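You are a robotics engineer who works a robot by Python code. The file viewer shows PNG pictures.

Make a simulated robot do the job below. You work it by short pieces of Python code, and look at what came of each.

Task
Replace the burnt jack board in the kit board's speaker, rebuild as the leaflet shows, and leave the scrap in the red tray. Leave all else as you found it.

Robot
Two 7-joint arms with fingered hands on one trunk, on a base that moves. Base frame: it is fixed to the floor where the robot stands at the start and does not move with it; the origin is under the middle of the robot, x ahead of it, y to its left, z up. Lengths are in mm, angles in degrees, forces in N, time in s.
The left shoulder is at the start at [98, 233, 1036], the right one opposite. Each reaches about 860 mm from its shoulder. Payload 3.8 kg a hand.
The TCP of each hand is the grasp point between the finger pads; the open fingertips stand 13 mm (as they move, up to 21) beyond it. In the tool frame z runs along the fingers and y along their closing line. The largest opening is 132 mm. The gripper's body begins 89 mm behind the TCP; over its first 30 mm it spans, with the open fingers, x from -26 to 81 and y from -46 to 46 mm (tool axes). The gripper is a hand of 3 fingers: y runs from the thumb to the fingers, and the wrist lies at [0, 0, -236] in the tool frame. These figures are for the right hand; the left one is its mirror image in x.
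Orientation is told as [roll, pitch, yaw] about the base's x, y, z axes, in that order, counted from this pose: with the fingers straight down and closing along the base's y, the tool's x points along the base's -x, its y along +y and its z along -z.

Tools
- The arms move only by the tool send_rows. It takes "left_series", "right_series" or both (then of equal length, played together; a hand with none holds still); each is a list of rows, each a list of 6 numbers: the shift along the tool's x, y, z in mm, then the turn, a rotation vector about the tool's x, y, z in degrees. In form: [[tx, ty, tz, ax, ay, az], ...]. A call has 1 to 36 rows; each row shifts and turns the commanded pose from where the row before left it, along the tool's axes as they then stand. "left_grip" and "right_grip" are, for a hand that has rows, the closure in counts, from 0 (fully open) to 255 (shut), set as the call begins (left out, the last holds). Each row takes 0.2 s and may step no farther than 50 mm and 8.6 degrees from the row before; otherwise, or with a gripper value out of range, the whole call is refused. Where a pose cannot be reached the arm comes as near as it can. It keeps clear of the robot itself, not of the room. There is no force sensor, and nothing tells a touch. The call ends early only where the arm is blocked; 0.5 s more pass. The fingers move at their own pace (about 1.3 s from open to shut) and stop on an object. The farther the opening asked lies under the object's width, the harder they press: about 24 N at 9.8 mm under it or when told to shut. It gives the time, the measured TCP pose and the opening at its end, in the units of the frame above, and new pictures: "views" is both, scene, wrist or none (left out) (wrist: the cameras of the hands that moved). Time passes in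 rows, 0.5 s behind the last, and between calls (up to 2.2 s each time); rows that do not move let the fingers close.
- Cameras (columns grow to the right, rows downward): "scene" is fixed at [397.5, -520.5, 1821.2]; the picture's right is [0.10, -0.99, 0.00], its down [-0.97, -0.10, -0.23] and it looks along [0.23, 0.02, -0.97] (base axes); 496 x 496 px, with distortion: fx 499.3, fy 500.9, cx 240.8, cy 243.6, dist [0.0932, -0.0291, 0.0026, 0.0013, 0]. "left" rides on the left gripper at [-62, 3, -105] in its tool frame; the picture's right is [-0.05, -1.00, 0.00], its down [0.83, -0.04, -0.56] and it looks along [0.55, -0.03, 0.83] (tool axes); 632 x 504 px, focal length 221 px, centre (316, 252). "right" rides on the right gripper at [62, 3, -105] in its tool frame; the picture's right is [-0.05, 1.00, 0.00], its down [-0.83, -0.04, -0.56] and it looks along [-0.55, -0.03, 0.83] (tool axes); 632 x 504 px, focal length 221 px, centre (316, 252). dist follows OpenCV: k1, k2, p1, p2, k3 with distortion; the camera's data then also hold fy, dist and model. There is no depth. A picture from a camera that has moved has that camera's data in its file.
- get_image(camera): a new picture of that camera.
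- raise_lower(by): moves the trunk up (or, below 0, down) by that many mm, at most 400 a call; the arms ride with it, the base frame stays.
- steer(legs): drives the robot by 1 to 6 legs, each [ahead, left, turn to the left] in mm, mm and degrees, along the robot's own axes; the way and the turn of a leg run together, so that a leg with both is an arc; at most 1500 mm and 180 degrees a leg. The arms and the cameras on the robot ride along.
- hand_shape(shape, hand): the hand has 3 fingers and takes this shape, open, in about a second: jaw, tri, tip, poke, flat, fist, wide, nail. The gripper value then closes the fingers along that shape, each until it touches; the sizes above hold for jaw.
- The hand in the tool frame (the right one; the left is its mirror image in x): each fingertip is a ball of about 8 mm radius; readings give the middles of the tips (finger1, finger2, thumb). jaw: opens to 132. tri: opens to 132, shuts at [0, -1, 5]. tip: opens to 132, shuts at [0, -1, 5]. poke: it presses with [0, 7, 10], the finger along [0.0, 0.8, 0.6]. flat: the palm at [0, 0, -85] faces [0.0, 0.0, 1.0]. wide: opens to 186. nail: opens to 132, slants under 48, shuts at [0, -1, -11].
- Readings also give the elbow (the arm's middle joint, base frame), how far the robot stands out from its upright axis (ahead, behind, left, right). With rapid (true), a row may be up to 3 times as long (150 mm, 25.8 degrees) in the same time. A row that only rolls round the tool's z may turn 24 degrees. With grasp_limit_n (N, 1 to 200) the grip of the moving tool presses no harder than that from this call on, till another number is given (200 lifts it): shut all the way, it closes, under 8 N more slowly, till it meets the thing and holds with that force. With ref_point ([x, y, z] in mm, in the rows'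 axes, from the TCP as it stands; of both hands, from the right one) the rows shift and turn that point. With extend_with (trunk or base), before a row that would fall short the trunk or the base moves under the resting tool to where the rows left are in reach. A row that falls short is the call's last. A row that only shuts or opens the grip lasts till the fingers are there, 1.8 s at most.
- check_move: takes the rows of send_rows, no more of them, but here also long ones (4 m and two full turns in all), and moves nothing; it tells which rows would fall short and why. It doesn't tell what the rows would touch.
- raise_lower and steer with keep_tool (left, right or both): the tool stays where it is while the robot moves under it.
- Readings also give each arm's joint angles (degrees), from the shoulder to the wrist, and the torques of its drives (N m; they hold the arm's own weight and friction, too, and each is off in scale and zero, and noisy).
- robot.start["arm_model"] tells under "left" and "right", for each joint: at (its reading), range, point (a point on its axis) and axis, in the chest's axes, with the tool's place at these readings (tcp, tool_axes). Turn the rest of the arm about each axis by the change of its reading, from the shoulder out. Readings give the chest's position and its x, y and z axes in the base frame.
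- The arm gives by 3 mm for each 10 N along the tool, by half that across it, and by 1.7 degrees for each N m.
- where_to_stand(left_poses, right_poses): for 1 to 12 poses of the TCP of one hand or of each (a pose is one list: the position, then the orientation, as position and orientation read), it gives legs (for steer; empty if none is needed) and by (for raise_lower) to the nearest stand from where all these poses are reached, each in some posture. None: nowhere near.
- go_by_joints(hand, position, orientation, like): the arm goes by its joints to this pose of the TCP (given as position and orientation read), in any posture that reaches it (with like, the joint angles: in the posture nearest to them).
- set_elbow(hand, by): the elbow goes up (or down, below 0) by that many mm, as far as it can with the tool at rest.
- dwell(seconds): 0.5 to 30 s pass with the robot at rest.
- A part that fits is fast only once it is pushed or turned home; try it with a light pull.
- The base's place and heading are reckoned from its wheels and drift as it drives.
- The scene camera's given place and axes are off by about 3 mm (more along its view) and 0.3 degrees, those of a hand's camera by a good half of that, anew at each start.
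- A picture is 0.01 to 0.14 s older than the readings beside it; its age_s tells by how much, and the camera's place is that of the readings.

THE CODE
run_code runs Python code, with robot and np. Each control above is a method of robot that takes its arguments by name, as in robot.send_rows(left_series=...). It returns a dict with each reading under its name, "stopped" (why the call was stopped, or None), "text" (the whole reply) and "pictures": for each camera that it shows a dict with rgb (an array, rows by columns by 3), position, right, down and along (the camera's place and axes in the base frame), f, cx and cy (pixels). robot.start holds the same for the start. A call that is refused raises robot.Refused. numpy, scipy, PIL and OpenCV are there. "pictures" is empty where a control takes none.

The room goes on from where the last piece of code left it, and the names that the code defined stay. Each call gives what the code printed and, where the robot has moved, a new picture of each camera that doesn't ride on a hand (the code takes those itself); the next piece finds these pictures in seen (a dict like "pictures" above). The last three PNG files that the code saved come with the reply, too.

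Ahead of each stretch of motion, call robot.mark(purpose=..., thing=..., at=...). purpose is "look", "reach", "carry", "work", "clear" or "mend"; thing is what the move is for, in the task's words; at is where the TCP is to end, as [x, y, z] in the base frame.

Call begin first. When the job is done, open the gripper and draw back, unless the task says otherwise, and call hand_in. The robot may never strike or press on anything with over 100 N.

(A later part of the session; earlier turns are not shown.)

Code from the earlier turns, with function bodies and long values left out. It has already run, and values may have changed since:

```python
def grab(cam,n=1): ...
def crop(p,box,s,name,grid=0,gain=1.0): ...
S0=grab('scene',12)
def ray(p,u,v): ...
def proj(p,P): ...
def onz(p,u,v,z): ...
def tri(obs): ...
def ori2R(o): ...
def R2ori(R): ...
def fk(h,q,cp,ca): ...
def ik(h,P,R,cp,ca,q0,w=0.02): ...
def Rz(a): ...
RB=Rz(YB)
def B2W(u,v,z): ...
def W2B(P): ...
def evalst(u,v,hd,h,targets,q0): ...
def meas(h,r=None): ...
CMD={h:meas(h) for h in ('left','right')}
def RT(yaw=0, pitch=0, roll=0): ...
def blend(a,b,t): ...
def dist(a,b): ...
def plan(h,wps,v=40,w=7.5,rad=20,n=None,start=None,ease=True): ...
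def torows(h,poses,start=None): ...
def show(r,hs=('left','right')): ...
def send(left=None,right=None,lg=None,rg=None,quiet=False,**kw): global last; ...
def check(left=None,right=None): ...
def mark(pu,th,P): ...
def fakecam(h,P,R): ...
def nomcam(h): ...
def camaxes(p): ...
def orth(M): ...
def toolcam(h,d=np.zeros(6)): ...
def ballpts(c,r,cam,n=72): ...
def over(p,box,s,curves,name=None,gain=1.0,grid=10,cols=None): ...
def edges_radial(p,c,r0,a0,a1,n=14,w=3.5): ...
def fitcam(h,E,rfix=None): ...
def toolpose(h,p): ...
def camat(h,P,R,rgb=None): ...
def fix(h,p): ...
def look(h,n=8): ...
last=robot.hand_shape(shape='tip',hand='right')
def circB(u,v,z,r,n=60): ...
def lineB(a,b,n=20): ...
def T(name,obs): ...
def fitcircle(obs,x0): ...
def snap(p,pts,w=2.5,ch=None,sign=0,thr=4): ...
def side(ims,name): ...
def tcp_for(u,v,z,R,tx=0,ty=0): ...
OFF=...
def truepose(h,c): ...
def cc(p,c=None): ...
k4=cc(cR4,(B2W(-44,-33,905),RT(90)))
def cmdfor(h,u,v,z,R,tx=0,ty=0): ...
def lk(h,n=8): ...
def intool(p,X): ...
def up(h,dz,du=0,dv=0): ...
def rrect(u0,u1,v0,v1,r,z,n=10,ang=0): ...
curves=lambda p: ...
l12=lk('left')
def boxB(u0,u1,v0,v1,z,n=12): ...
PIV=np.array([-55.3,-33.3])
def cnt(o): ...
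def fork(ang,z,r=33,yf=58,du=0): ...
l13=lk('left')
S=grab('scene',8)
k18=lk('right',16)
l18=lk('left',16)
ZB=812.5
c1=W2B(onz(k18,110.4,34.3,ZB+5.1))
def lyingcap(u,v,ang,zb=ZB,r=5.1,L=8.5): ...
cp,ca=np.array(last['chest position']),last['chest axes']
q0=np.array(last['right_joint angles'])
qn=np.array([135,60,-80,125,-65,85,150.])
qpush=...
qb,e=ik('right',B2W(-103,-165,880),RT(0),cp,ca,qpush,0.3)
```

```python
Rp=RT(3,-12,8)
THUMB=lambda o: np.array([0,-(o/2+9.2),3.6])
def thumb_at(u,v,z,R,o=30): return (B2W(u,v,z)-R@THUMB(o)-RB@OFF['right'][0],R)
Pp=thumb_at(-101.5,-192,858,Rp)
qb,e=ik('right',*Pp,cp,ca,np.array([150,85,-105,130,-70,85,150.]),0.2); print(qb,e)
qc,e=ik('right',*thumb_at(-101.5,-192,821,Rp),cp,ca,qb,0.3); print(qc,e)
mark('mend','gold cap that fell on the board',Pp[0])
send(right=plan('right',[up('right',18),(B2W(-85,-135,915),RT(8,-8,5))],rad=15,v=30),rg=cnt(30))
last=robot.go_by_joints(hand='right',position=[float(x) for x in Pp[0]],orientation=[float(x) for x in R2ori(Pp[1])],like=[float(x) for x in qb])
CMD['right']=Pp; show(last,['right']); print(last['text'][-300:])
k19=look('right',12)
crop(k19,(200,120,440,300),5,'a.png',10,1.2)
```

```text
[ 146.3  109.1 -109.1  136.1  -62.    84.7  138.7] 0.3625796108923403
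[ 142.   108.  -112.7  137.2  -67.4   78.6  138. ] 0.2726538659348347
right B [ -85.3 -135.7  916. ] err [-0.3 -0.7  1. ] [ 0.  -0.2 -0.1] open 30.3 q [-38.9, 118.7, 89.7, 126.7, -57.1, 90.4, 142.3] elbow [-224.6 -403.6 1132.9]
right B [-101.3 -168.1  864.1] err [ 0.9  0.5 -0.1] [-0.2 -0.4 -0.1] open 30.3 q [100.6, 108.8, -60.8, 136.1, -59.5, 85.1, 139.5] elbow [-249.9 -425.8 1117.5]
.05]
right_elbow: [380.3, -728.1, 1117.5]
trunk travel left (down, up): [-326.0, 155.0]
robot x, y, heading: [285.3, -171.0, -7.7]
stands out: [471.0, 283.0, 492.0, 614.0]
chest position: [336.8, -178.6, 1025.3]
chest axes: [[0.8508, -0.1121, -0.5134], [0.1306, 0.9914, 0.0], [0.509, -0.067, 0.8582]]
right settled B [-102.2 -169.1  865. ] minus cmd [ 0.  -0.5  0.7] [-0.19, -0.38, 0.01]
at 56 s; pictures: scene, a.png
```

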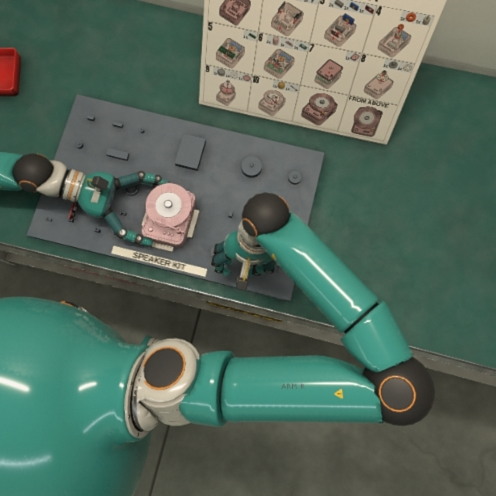

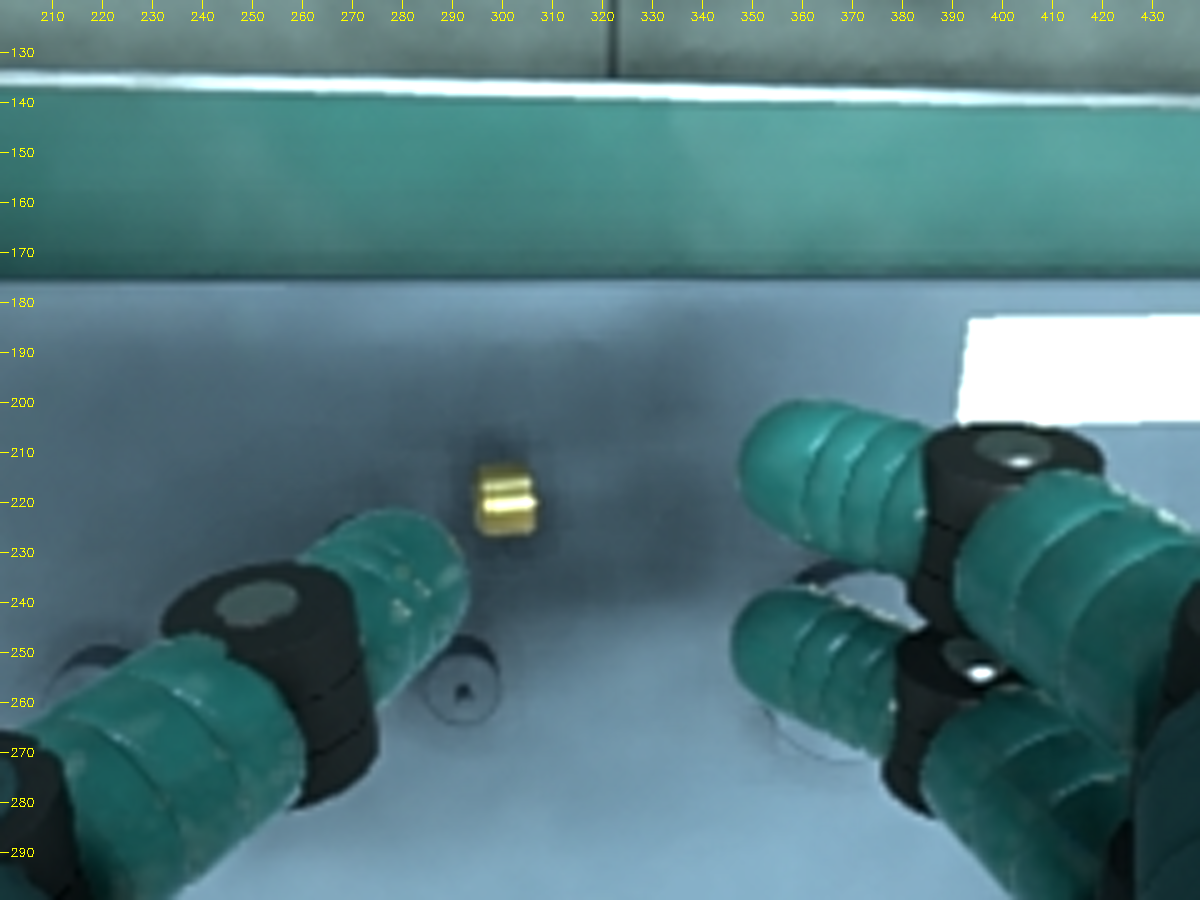

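```python
OFF['right']=(np.array([0.1,-0.2,0.5]),np.array([-0.15,-0.35,0.0]))
k19=cc(k19)
b=T('bore',[(k18,110.4,34.3),(k19,306.7,219.6)])
T('hubpin',[(k18,89.5,86.5),(k19,292.3,258.3)])
T('labRF',[(k18,242.3,35.3),(k19,393.3,182.7),(k4,428,84.3)]);T('labRB',[(k18,238,69.3),(k19,391,203.7),(k4,406,85.7)])
side([over(k18,(78,8,128,58),12,[proj(k18,c) for c in lyingcap(b[0],b[1],92,b[2]-5.1,L=8.2)],None,1.4,5),over(k19,(285,205,315,235),20,[proj(k19,c) for c in lyingcap(b[0],b[1],92,b[2]-5.1,L=8.2)],None,1.0,5)],'a.png')
```

```text
bore [-102.2 -171.5  820.1] [0.1, 0.1]
hubpin [ -73.2 -183.5  825.1] [0.2, 0.2]
labRF [-126.8 -103.4  812.7] [0.2, 0.5, 0.3]
labRB [-110.7 -103.4  813.5] [0.5, 0.6, 0.2]
at 56 s; pictures: a.png
```

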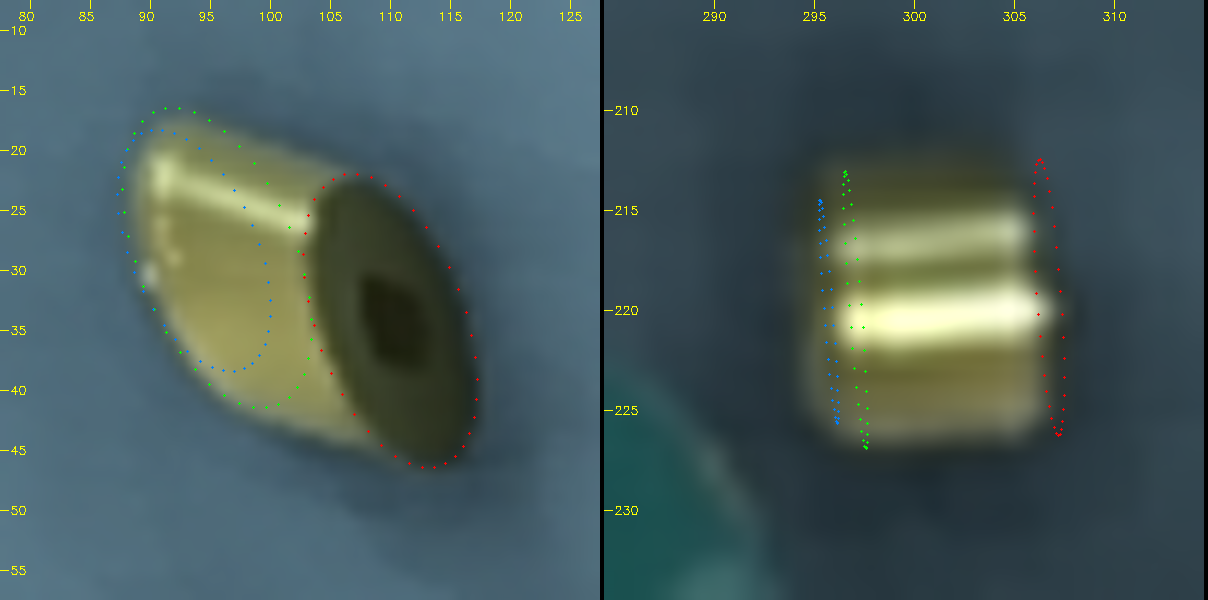

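```python
P1=thumb_at(-101.9,-192,821.4,Rp)
mark('mend','gold cap that fell on the board',P1[0])
send(right=plan('right',[thumb_at(-101.9,-192,828,Rp)],v=14)+plan('right',[P1],v=3,start=thumb_at(-101.9,-192,828,Rp),ease=False)); print(last['right_fingertips'])
k20=lk('right',12); l20=lk('left')
tc_=W2B(k20['P']+k20['R']@THUMB(30)); print('thumb',tc_)
side([over(k20,(255,200,335,265),10,[proj(k20,c) for c in lyingcap(-102.3,-172.3,91,813,L=8.4)]+[ballpts(k20['P']+k20['R']@THUMB(30),8.5,k20)],None,1.3,5),crop(l20,(355,85,425,150),10,None,5,1.4)],'a.png')
```

```text
right B [-102.  -168.6  830.5] err [ 0.5 -0.2  2.5] [-0.4 -0.4 -0.2] open 30.8 q [96.2, 107.8, -63.5, 137.4, -65.1, 80.2, 139.5] elbow [-244.1 -425.7 1110.6]
[[12.4, 23.0, 5.1], [-11.4, 23.8, 4.6], [0.4, -23.9, 4.2]]
right settled B [-103.4 -169.3  829.8] minus cmd [-1.  -0.9  1.8] [-0.53, -0.41, -0.18]
left settled B [-25.3  29.7 835. ] minus cmd [0.  0.8 0.2] [-0.04, -0.11, 0.04]
thumb [-101.9 -192.   821.5]
at 58 s; pictures: scene, a.png
```

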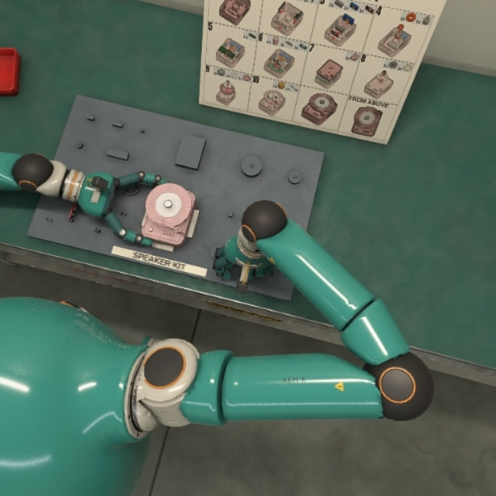

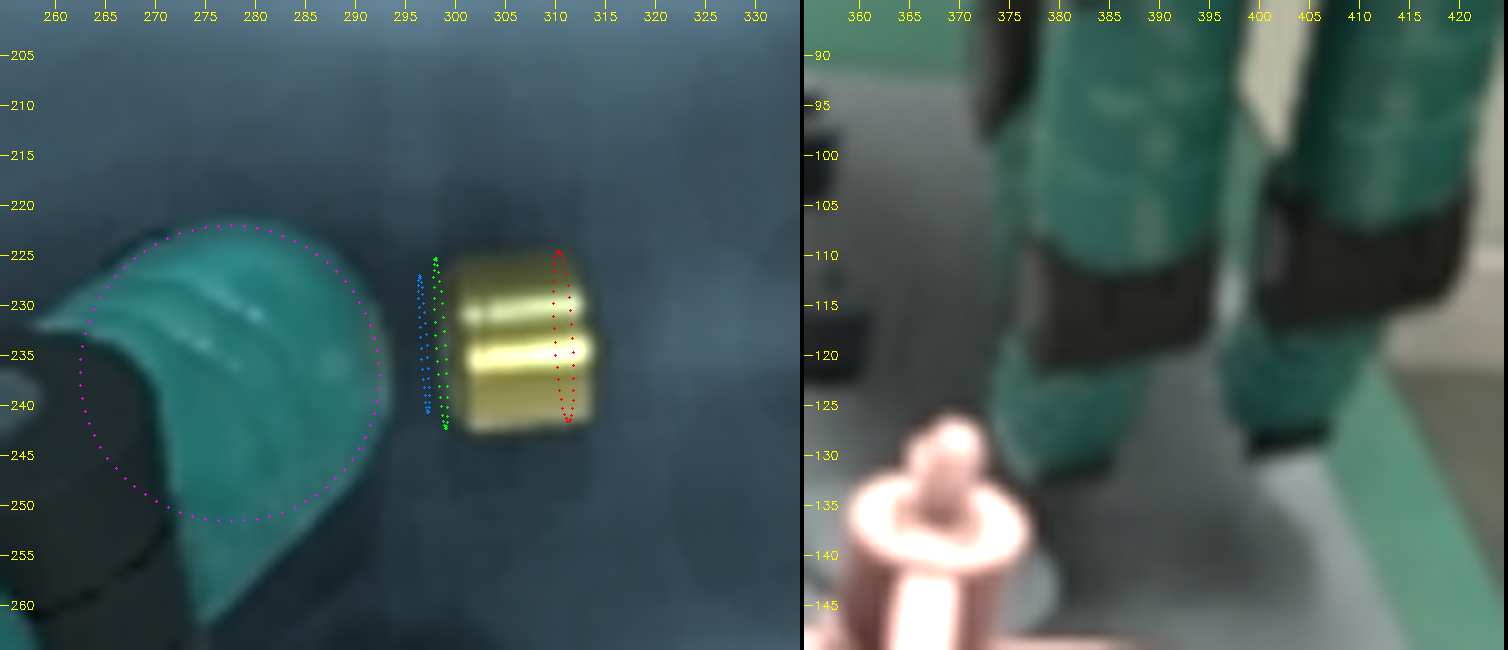

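```python
mark('mend','gold cap, tipped upright',up('right',7,0,14)[0])
pr=plan('right',[up('right',1.2,0,1.5),up('right',1.4,0,4.5),up('right',7.0,0,14.5)],v=1.6,rad=0,ease=False)
send(right=pr)
k21=lk('right',12)
crop(k21,(255,200,345,270),10,'a.png',5,1.3)
```

```text
right B [-102.1 -152.9  834.5] err [ 0.4  1.  -0.5] [-0.2 -0.4 -0. ] open 29.6 q [97.2, 105.3, -62.3, 138.1, -64.6, 81.0, 143.0] elbow [-230.9 -422.4 1103.5]
right settled B [-101.7 -155.   835.8] minus cmd [ 0.8 -1.1  0.8] [-0.15, -0.29, -0.16]
at 60 s; pictures: scene, a.png
```

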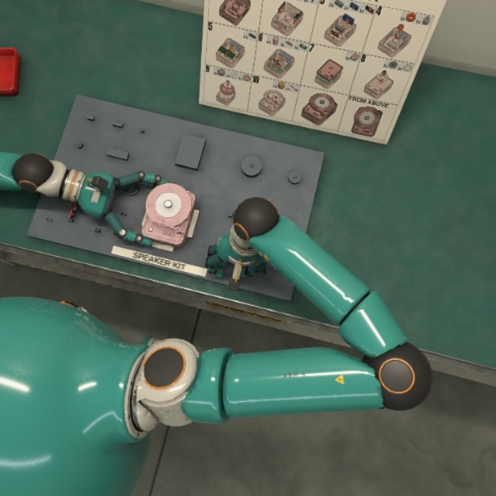

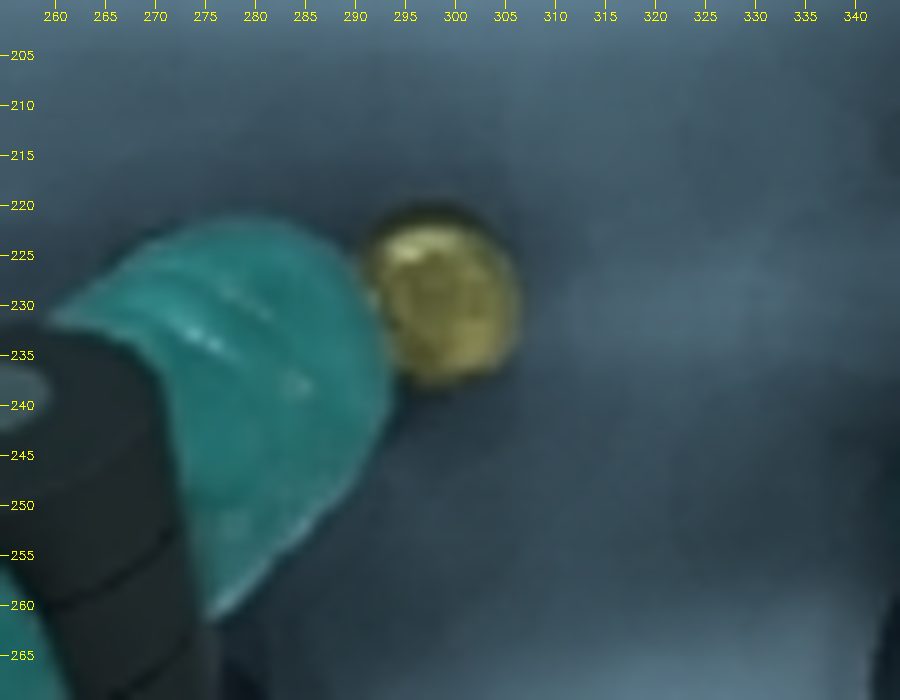

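```python
GOLD=W2B(onz(k21,298.5,230.7,821.6)); print('gold stands at',GOLD)
def onv(p,u,v,vv):
    o,d=ray(p,u,v); o=W2B(o); d=RB.T@d; return o+d*(vv-o[1])/d[1]
def onu(p,u,v,uu):
    o,d=ray(p,u,v); o=W2B(o); d=RB.T@d; return o+d*(uu-o[0])/d[0]
print('bore corners',[onv(k18,*uv,-172.8)[[0,2]] for uv in [(107.3,31),(111.7,32),(113.3,38),(109,37)]])
for uv in [(368,137),(366.5,150),(365,170),(364,185)]:
    q=W2B(onz(l18,*uv,866.5))[:2]; d=q-PIV; print(q,round(np.hypot(*d),1),round(np.degrees(np.arctan2(d[1],d[0])),1))
def rodpt(r,ang,piv=None): 
    piv=PIV if piv is None else piv
    return piv+r*np.array([np.cos(np.radians(ang)),np.sin(np.radians(ang))])
Ra=RT(80); Pa=cmdfor('right',*rodpt(23.5,80),885,Ra)
mark('reach','tonearm',Pa[0])
send(right=plan('right',[up('right',25,0,-3),(B2W(-85,-125,890),RT(25,-6,3))],v=25),quiet=True)
last=robot.hand_shape(shape='nail',hand='right')
pr=plan('right',[(B2W(-60,-50,900),RT(65)),Pa],v=20,rad=30); check(right=pr)
send(right=pr,rg=cnt(17)); print(last['right_fingertips'])
k22=lk('right'); l22=lk('left')
side([crop(k22,(255,150,385,290),6,None,10,1.2),crop(l22,(290,70,450,230),5.2,None,10,1.2)],'a.png')
```

```text
gold stands at [-103.1 -165.   821.6]
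bore corners [array([-103.3,  820.2]), array([-103.5,  816.9]), array([-101. ,  816.3]), array([-100.8,  819.5])]
[-56.3 -31.4] 2.2 117.6
[-53.6 -16.3] 17.1 84.3
[-50.5   3.3] 36.9 82.6
[-48.6  15.7] 49.4 82.2
9 every row is in reach
right fingertips at the last pose, as now bent (base frame): [[564.0, -334.0, 878.0], [570.0, -311.0, 878.0], [705.0, -367.0, 879.0]]
right B [-49.4  -9.6 883.8] err [ 1.9  0.4 -0.7] [ 0.   0.1 -0. ] open 20.3 q [112.8, 65.9, -56.6, 132.1, -74.7, 99.0, 104.6] elbow [ -56.8 -303.1 1067.6]
[[11.6, 17.0, -11.2], [-11.7, 16.8, -10.9], [0.6, -19.9, -12.8]]
right settled B [-51.5  -9.2 884.4] minus cmd [-0.2  0.7 -0.1] [-0.1, 0.02, -0.1]
left settled B [-25.2  29.6 835.1] minus cmd [0.1 0.8 0.3] [-0.02, -0.11, 0.0]
at 65 s; pictures: scene, a.png
```

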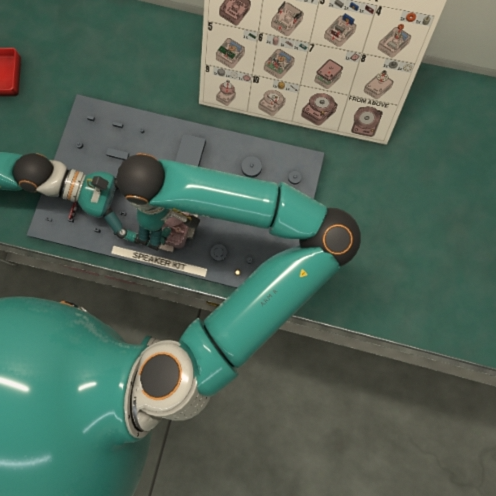

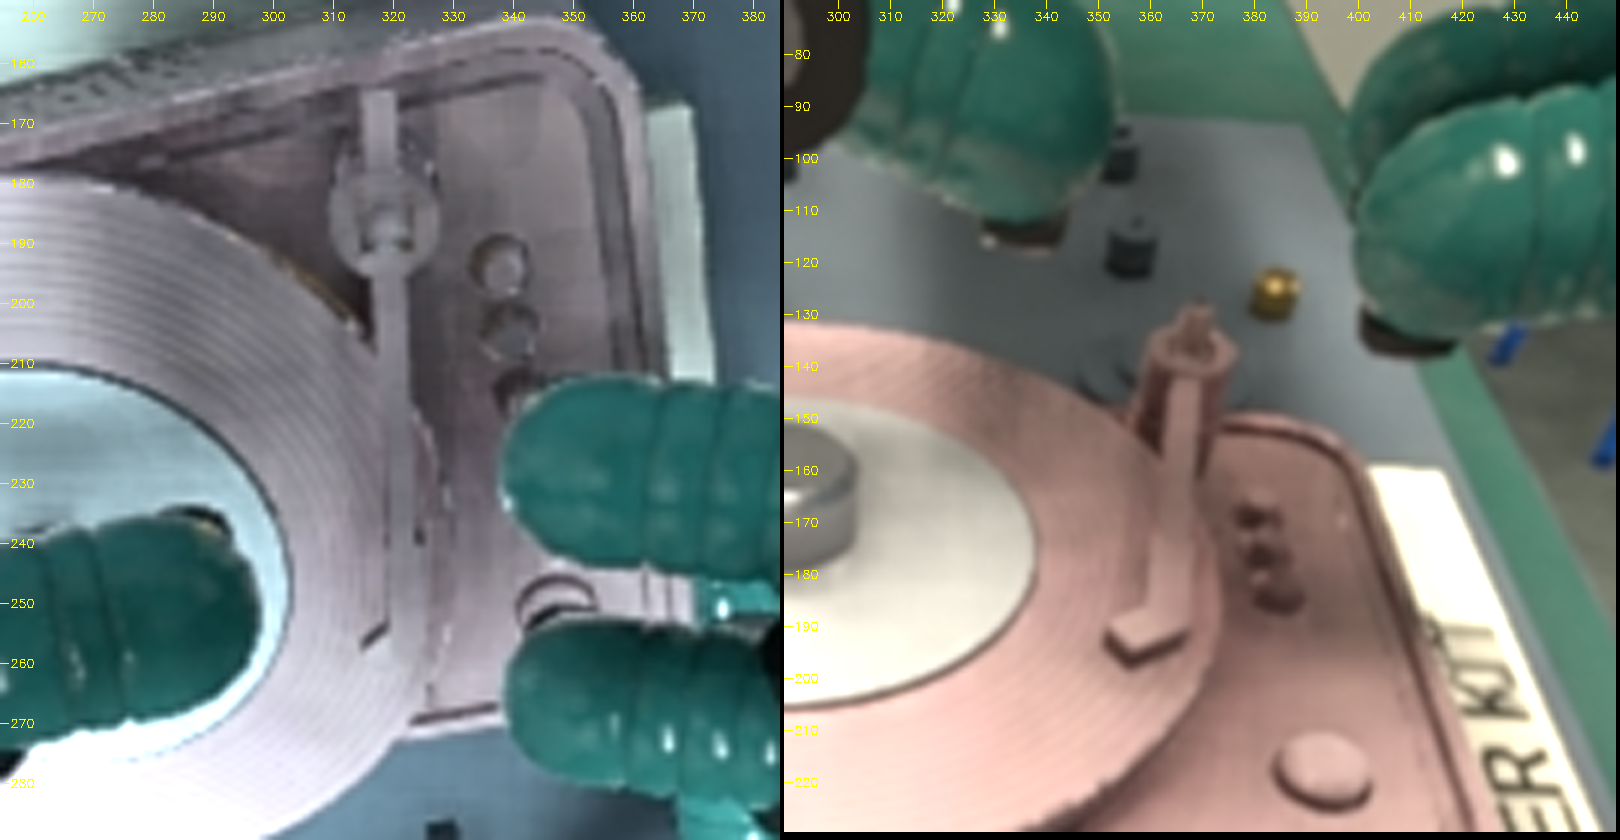

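```python
OFF['right']=(np.array([0.3,0.2,0.2]),np.array([-0.1,-0.05,-0.05]))
k22=cc(k22)
hub=T('hub',[(k22,318.5,186.3),(l22,368,137.3)])
T('headtip',[(k22,314.7,257.7),(l22,351,191.5)])
T('pin top',[(k22,318.7,189),(l22,369,130)])
for uv in [(317.7,165),(319.6,200),(320.6,220),(321.3,238),(322,252)]: print(W2B(onz(k22,*uv,866.5)))
for uv in [(366.5,150),(365,170),(364,185)]: print(W2B(onz(l22,*uv,866.5)))
x=[-10,1.2,861.8,26]
for it in range(2): x=fitcircle([(p,snap(p,proj(p,circB(*x,n=90)),2,thr=10)) for p in (k22,l22)],x)
tips=[(11.6,17,-11.1),(-11.7,17,-11),(0.3,-17.7,-12.6)]
side([over(l22,(290,70,450,160),6,[ballpts(k22['P']+k22['R']@np.array(t),r,l22) for t,r in zip(tips,(8,8,8.6))],None,1.2),crop(k22,(303,160,335,205),12,None,5,1.5)],'a.png')
```

```text
hub [-56.2 -32.6 865.8] [0.5, 0.5]
headtip [-42.3  17.2 863.6] [0.4, 0.4]
pin top [-55.9 -32.5 870.1] [0.2, 0.2]
[-57.8 -44.3 866.5]
[-54.6 -24.9 866.5]
[-52.5 -12.1 866.5]
[-50.2   0.7 866.5]
[-48.3  11.6 866.5]
[-53.6 -16.3 866.5]
[-50.5   3.3 866.5]
[-48.6  15.7 866.5]
[-10.37, 1.11, 861.95, 26.07] rms 0.6
[-10.54, 1.09, 861.88, 25.93] rms 0.61
at 65 s; pictures: a.png
```

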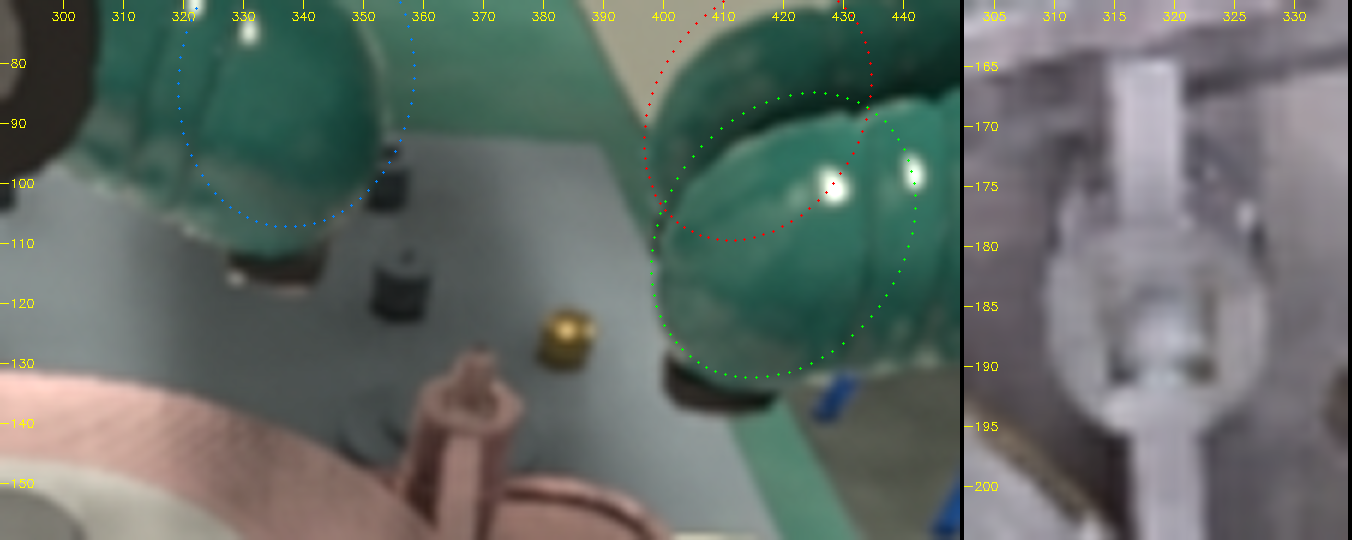

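```python
def ontool(p,u,v,k,axis,val):
    o,d=ray(p,u,v); o=k['R'].T@(o-k['P']); d=k['R'].T@d; return o+d*(val-o[axis])/d[axis]
for nm,uv,xx in [('f2 nail near edge',(410,138.3),-17.2),('f2 nail front',(400.3,133),-12),('thumb nail near edge',(336,118.3),-5.5),('thumb nail front',(344,113),0)]:
    print(nm,ontool(l22,*uv,k22,0,xx))
# ball centres from both cameras
for nm,a,b in [('thumb',(281.5,251.5),(333,91)),('f2',(353,266),(420,110))]:
    X,e=tri([(k22,*a),(l22,*b)]); print(nm,intool(k22,X),e)
for nm,uv,zz in [('thumb nail far edge',(286,233.5),-2),('f2 nail far edge',(346,250),-2),('f1 nail far edge',(341,212),-2)]:
    print(nm,ontool(k22,*uv,k22,2,zz))
crop(k22,(265,200,375,290),9,'a.png',10,1.3)
```

```text
f2 nail near edge [-17.2  16.4  -2.2]
f2 nail front [-12.   12.8  -1.4]
thumb nail near edge [ -5.5 -16.7  -1. ]
thumb nail front [  0.  -13.6  -1.6]
thumb [ -1.1 -20.  -10.2] [0.3, 0.3]
f2 [-11.9  17.5 -11.1] [0.2, 0.2]
thumb nail far edge [  5.  -18.1  -2. ]
f2 nail far edge [-7.3 14.8 -2. ]
f1 nail far edge [16.1 11.6 -2. ]
at 65 s; pictures: a.png
```

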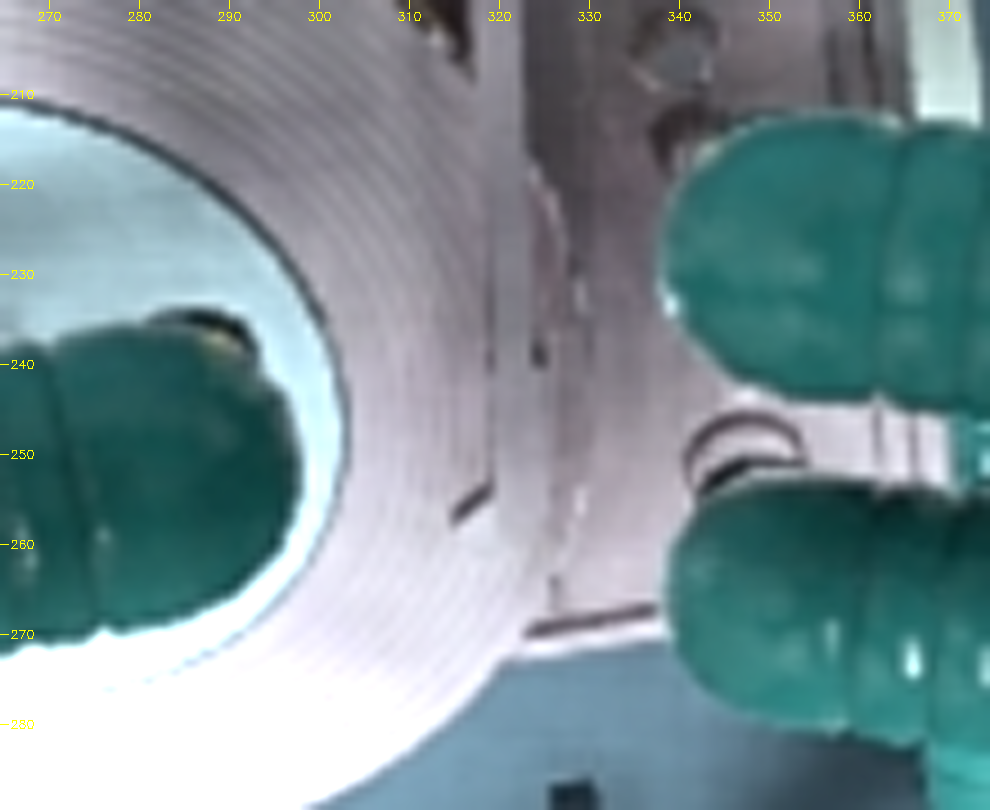

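```python
PIV=np.array([-56.1,-32.6]); Ra=RT(80.3)
A_arm=cmdfor('right',*rodpt(22.5,80.3),860.0,Ra,0,-0.3)
mark('reach','tonearm',A_arm[0])
pr=plan('right',[(A_arm[0]+[0,0,8],Ra)],v=6); pr+=plan('right',[A_arm],v=3,start=pr[-1],ease=False)
send(right=pr,rg=cnt(11)); print(last['right_fingertips'])
k23=lk('right'); l23=lk('left')
side([crop(k23,(265,170,375,300),6,None,10,1.2),crop(l23,(280,100,450,240),5.5,None,10,1.3)],'a.png')
```

```text
right B [-52.2 -10.6 860. ] err [ 0.7 -0.   0.2] [-0.1 -0.2  0.1] open 10.4 q [110.1, 66.0, -59.2, 133.8, -78.9, 96.5, 104.4] elbow [ -57.9 -305.6 1058.1]
[[11.5, 13.4, -11.3], [-11.5, 12.8, -10.8], [0.2, -14.2, -11.8]]
right settled B [-52.2 -10.5 859.7] minus cmd [ 0.7  0.  -0.1] [-0.02, -0.14, 0.12]
left settled B [-25.2  29.6 835.1] minus cmd [0.1 0.8 0.3] [-0.03, -0.1, 0.01]
at 67 s; pictures: scene, a.png
```

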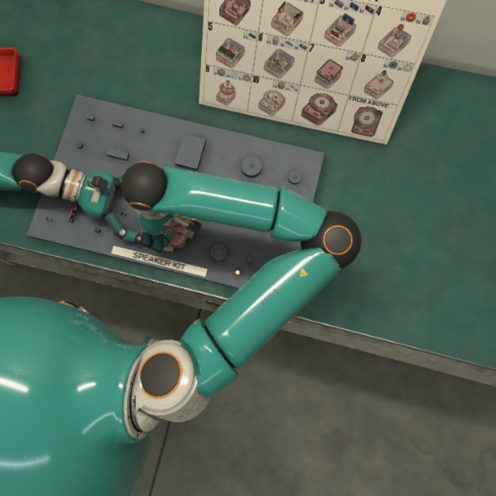

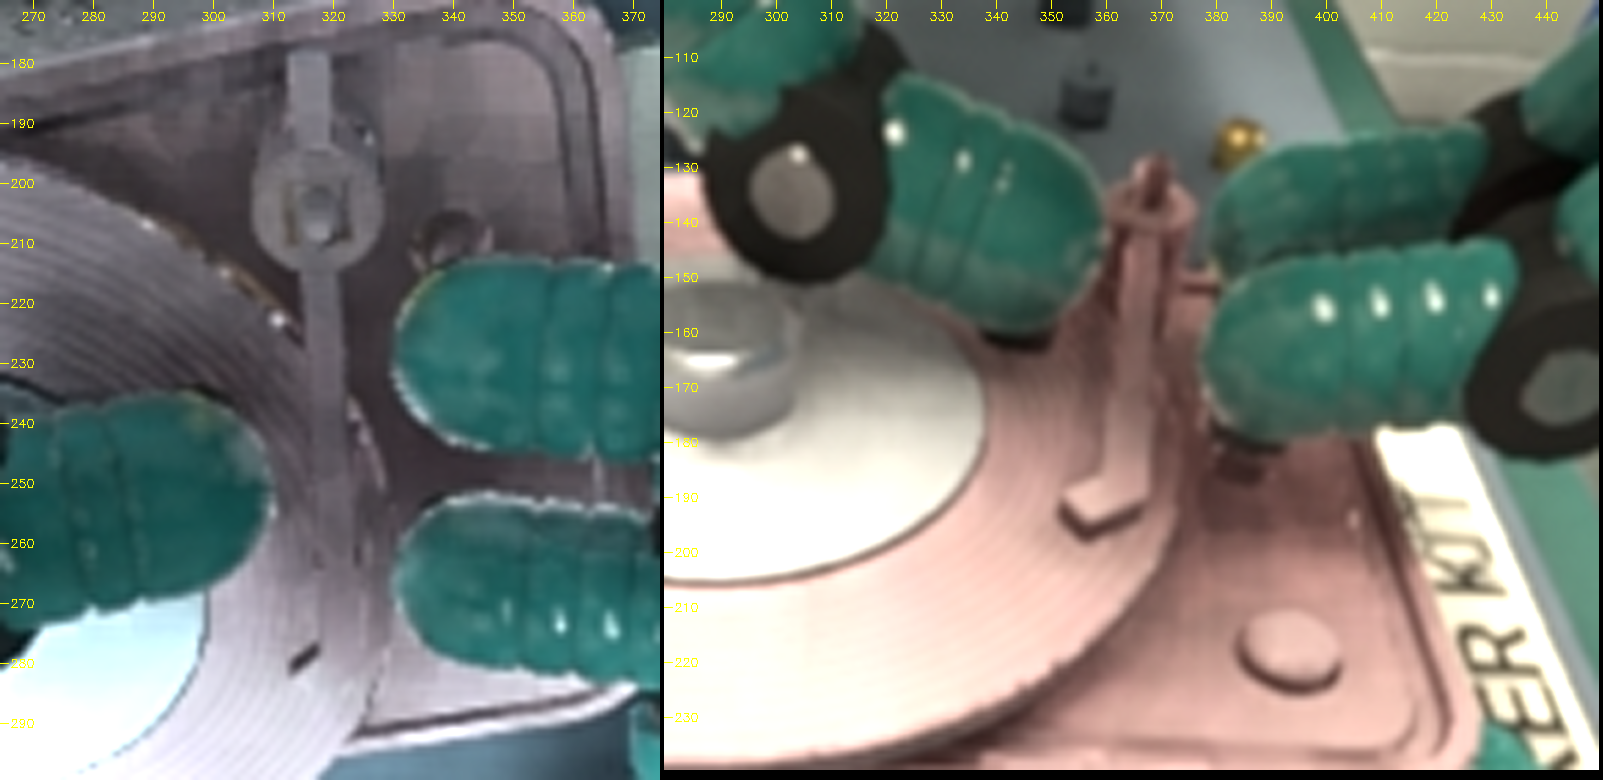

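```python
mark('work','tonearm',A_arm[0])
A_arm=up('right',-0.5)
send(right=[A_arm],quiet=True)
send(right=[A_arm],rg=255,grasp_limit_n=5); print(last['right_fingertips'])
k24=lk('right'); l24=lk('left')
side([crop(k24,(265,170,375,300),6,None,10,1.2),crop(l24,(280,100,450,240),5.5,None,10,1.3)],'a.png')
```

```text
right B [-52.4 -10.8 859.2] err [ 0.5 -0.3 -0.1] [-0.1 -0.2 -0. ] open 0.0 q [110.0, 65.9, -59.3, 133.8, -79.1, 96.5, 104.4] elbow [ -56.9 -306.8 1057.8]
[[12.2, 5.7, -10.8], [-12.3, 5.9, -10.7], [0.5, -9.1, -11.8]]
right settled B [-54.5 -10.4 858.7] minus cmd [-1.5  0.2 -0.6] [-0.09, 0.0, -0.09]
left settled B [-25.2  29.6 835.1] minus cmd [0.1 0.8 0.3] [-0.03, -0.11, 0.02]
at 69 s; pictures: scene, a.png
```

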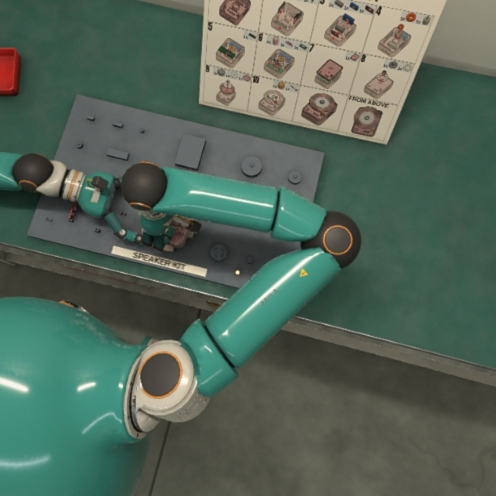

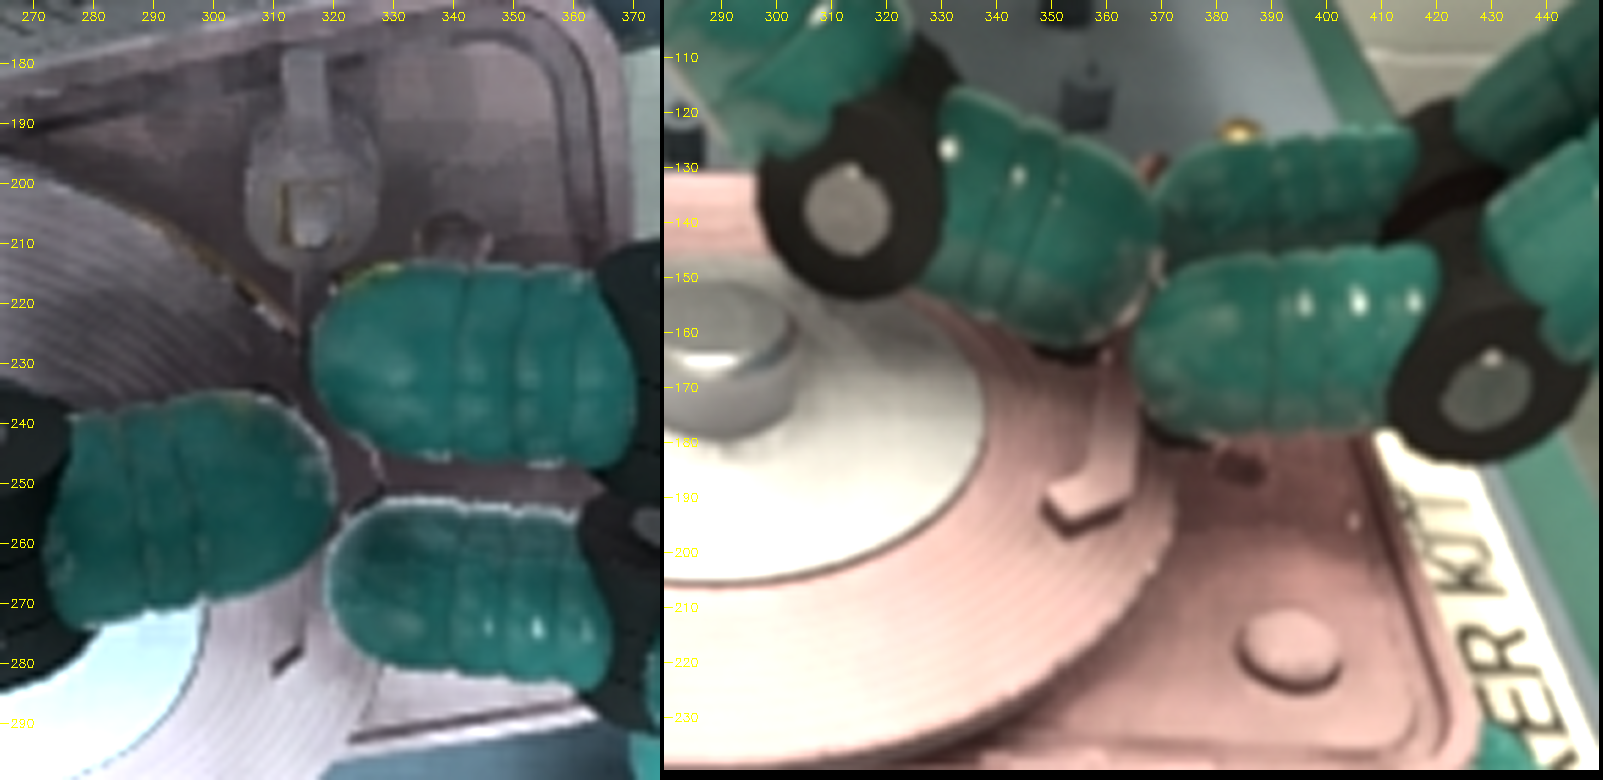

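```python
mark('work','tonearm',up('right',14)[0])
send(right=plan('right',[up('right',14)],v=2.4,ease=False)); print(last['right_fingertips'])
k25=lk('right'); l25=lk('left')
side([crop(k25,(265,170,375,300),6,None,10,1.2),crop(l25,(280,70,450,210),5.5,None,10,1.3)],'a.png')
```

```text
right B [-51.8 -10.1 873.1] err [ 1.1  0.4 -0.2] [-0.2 -0.1  0.1] open 0.0 q [111.4, 66.1, -58.1, 133.2, -76.9, 97.5, 104.4] elbow [ -54.9 -302.6 1062.7]
[[12.2, 5.7, -10.8], [-11.9, 7.4, -10.4], [0.5, -9.1, -11.8]]
right settled B [-52.4 -10.5 873.9] minus cmd [0.5 0.  0.6] [-0.04, -0.07, 0.02]
left settled B [-25.2  29.6 835.1] minus cmd [0.1 0.8 0.3] [-0.03, -0.11, 0.01]
at 71 s; pictures: scene, a.png
```

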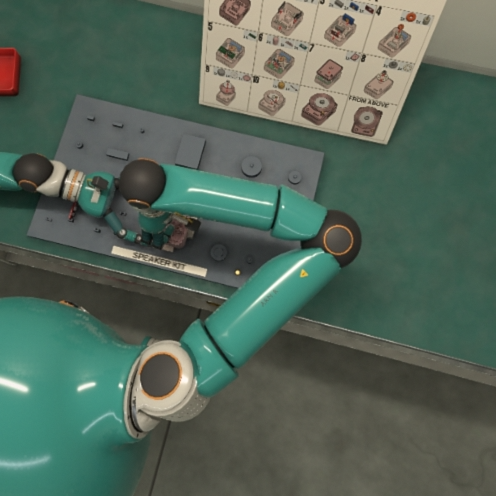

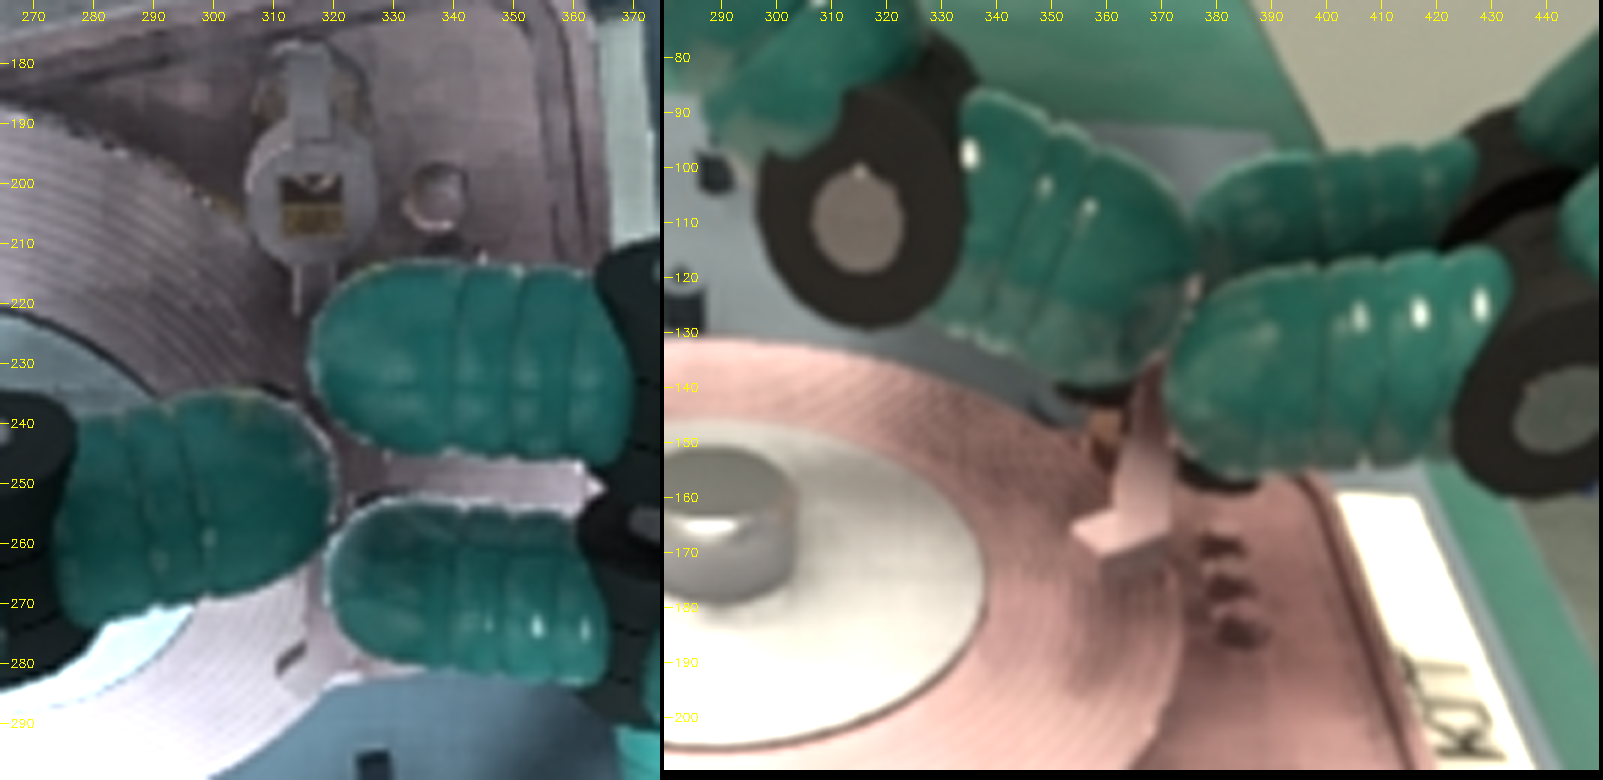

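```python
hubT=ontool(k25,316.3,203.5,k25,2,-6.2); print('hub in tool',hubT)
hp=T('arm holder pin',[(k18,155.5,221.3),(l13,281.7,119),(l12,287,116)])
T('block',[(k4,226,61.5),(k18,194,231.5)])
Rh=RT(90)
mark('carry','tonearm',cmdfor('right',hp[0],hp[1],822,Rh,hubT[0],hubT[1])[0])
pr=plan('right',[up('right',10,3,-6),(B2W(5,-115,880),RT(88)),cmdfor('right',hp[0],hp[1],838,Rh,hubT[0],hubT[1])],v=22,rad=25)
send(right=pr)
k26=lk('right'); l26=lk('left')
side([crop(k26,(275,150,365,290),6,None,10,1.2),crop(l26,(245,70,330,150),10,None,10,1.3)],'a.png')
```

```text
hub in tool [22.9 -0.8 -6.2]
arm holder pin [  13.1 -153.7  821.2] [0.0, 0.6, 0.6]
block [  13.4 -122.3  820.9] [0.4, 0.4]
right B [  11.8 -131.6  837. ] err [-0.3 -0.6 -0.8] [-0.1 -0.2 -0.1] open 0.0 q [96.4, 85.2, -54.8, 125.3, -82.7, 92.6, 65.4] elbow [-137.7 -387.9 1055.4]
right settled B [  12.1 -131.7  837. ] minus cmd [ 0.1 -0.8 -0.8] [-0.1, -0.15, -0.13]
left settled B [-25.2  29.6 835.1] minus cmd [0.1 0.8 0.3] [-0.02, -0.11, 0.01]
at 73 s; pictures: scene, a.png
```

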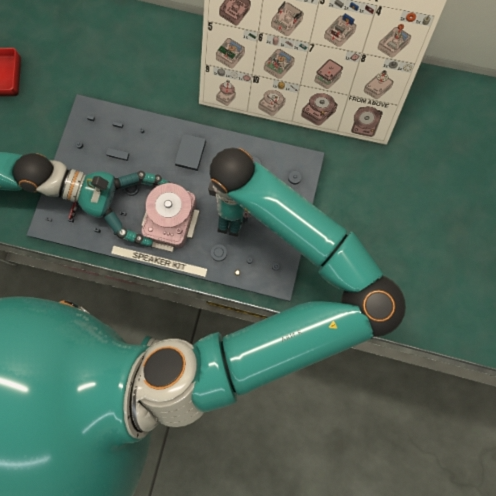

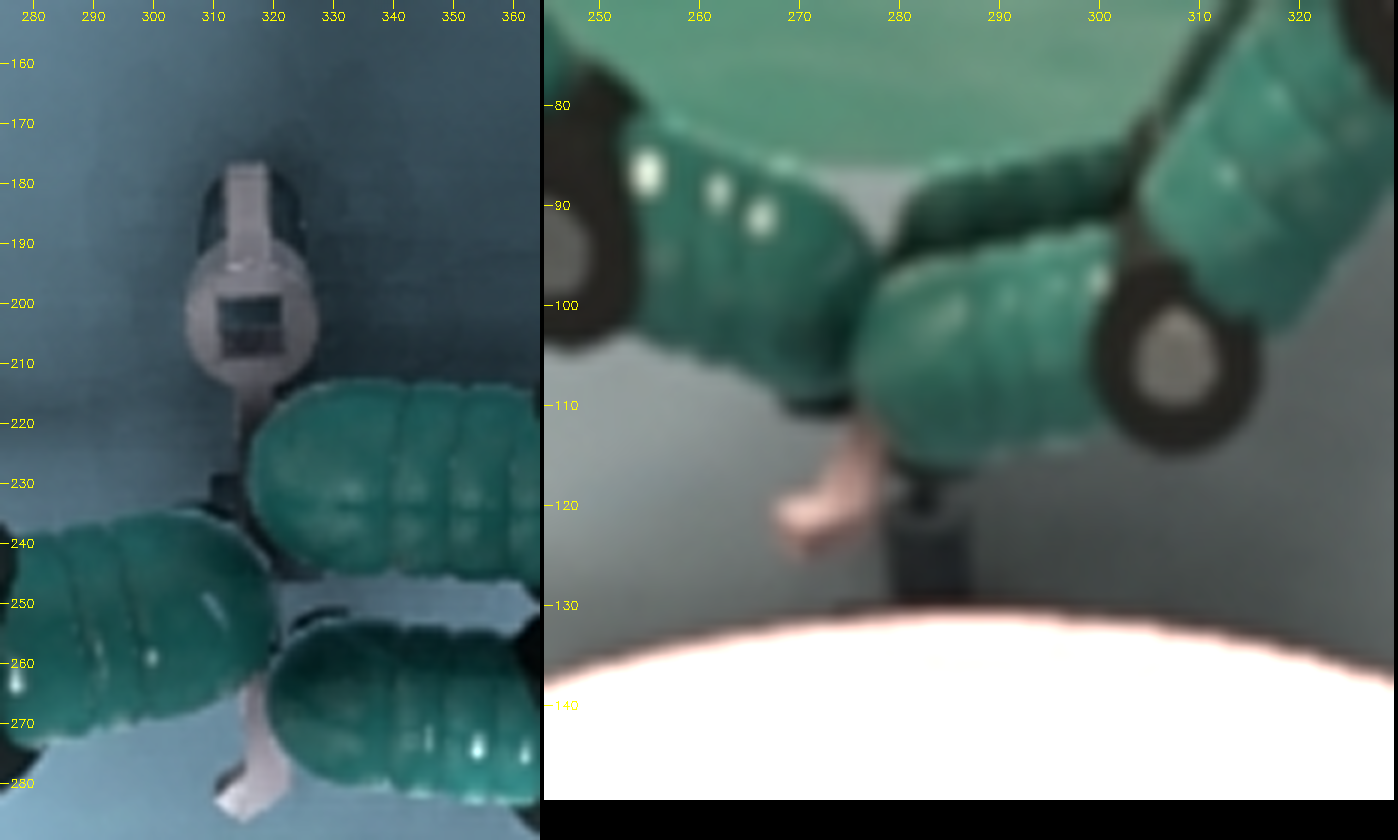

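```python
print(W2B(onz(k26,316.5,177.6,813)),W2B(onz(k26,307.6,190,820)),W2B(onz(k26,325.6,188,820)))
cur=lambda p:[proj(p,circB(13,-153.9,813,5.2)),proj(p,circB(13,-153.9,820.5,5.2)),proj(p,circB(13,-153.9,823.5,1.5,12))]
side([over(k26,(298,168,335,218),12,cur(k26),None,2,5),over(k18,(143,205,172,232),18,cur(k18),None,1.2,5),over(l13,(270,110,295,135),18,cur(l13),None,1.2,5)],'a.png')
```

```text
[  12.7 -157.5  813. ] [  18.1 -152.6  820. ] [   7.7 -153.3  820. ]
at 73 s; pictures: a.png
```

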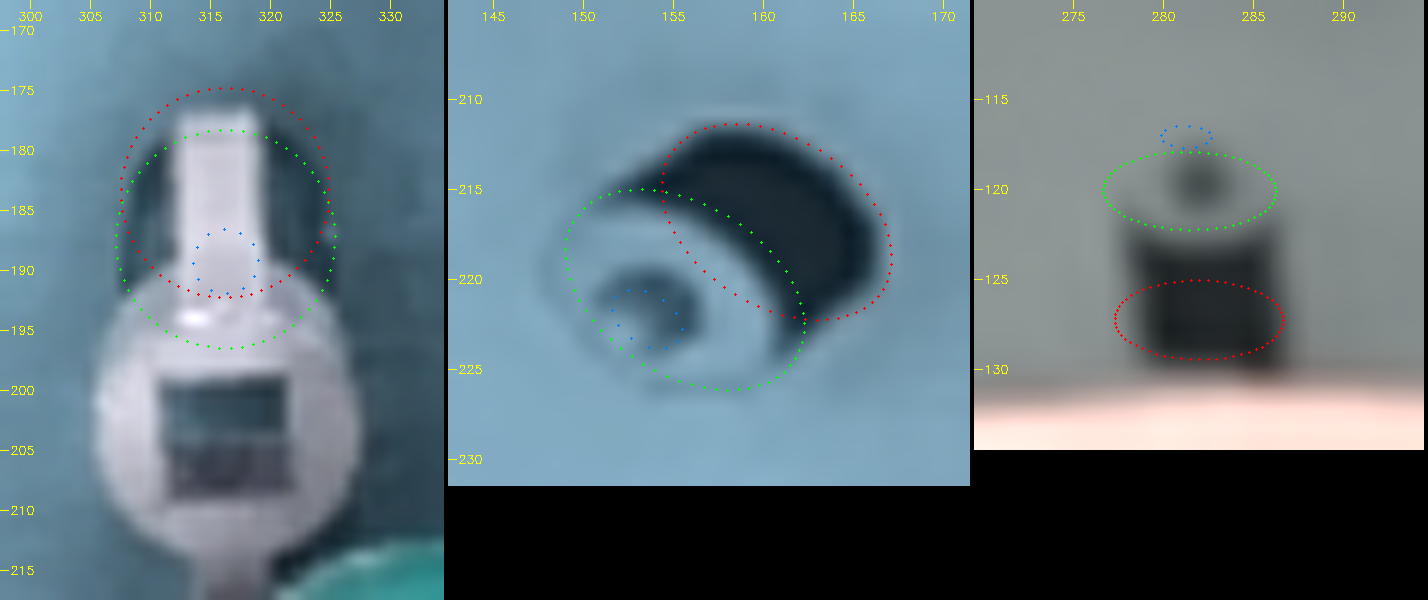

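```python
B_arm=cmdfor('right',12.9,-153.0,820.4,Rh,hubT[0],hubT[1])
mark('carry','tonearm',B_arm[0])
pr=plan('right',[(B_arm[0]+[0,0,6],Rh)],v=6); pr+=plan('right',[B_arm],v=2.5,start=pr[-1],ease=False)
send(right=pr)
k27=lk('right'); l27=lk('left')
side([crop(k27,(290,160,345,290),6,None,10,1.5),crop(l27,(255,90,315,140),12,None,10,1.3)],'a.png')
```

```text
right B [  11.9 -130.   821.1] err [0.  0.2 0.9] [-0.1 -0.3 -0.1] open 0.0 q [94.6, 84.8, -55.5, 125.8, -84.8, 91.0, 65.6] elbow [-142.7 -389.6 1050.2]
right settled B [  11.9 -131.3  822. ] minus cmd [ 0.1 -1.   1.8] [-0.06, -0.24, -0.2]
left settled B [-25.3  29.7 835.1] minus cmd [0.  0.8 0.3] [-0.02, -0.12, 0.03]
at 74 s; pictures: scene, a.png
```

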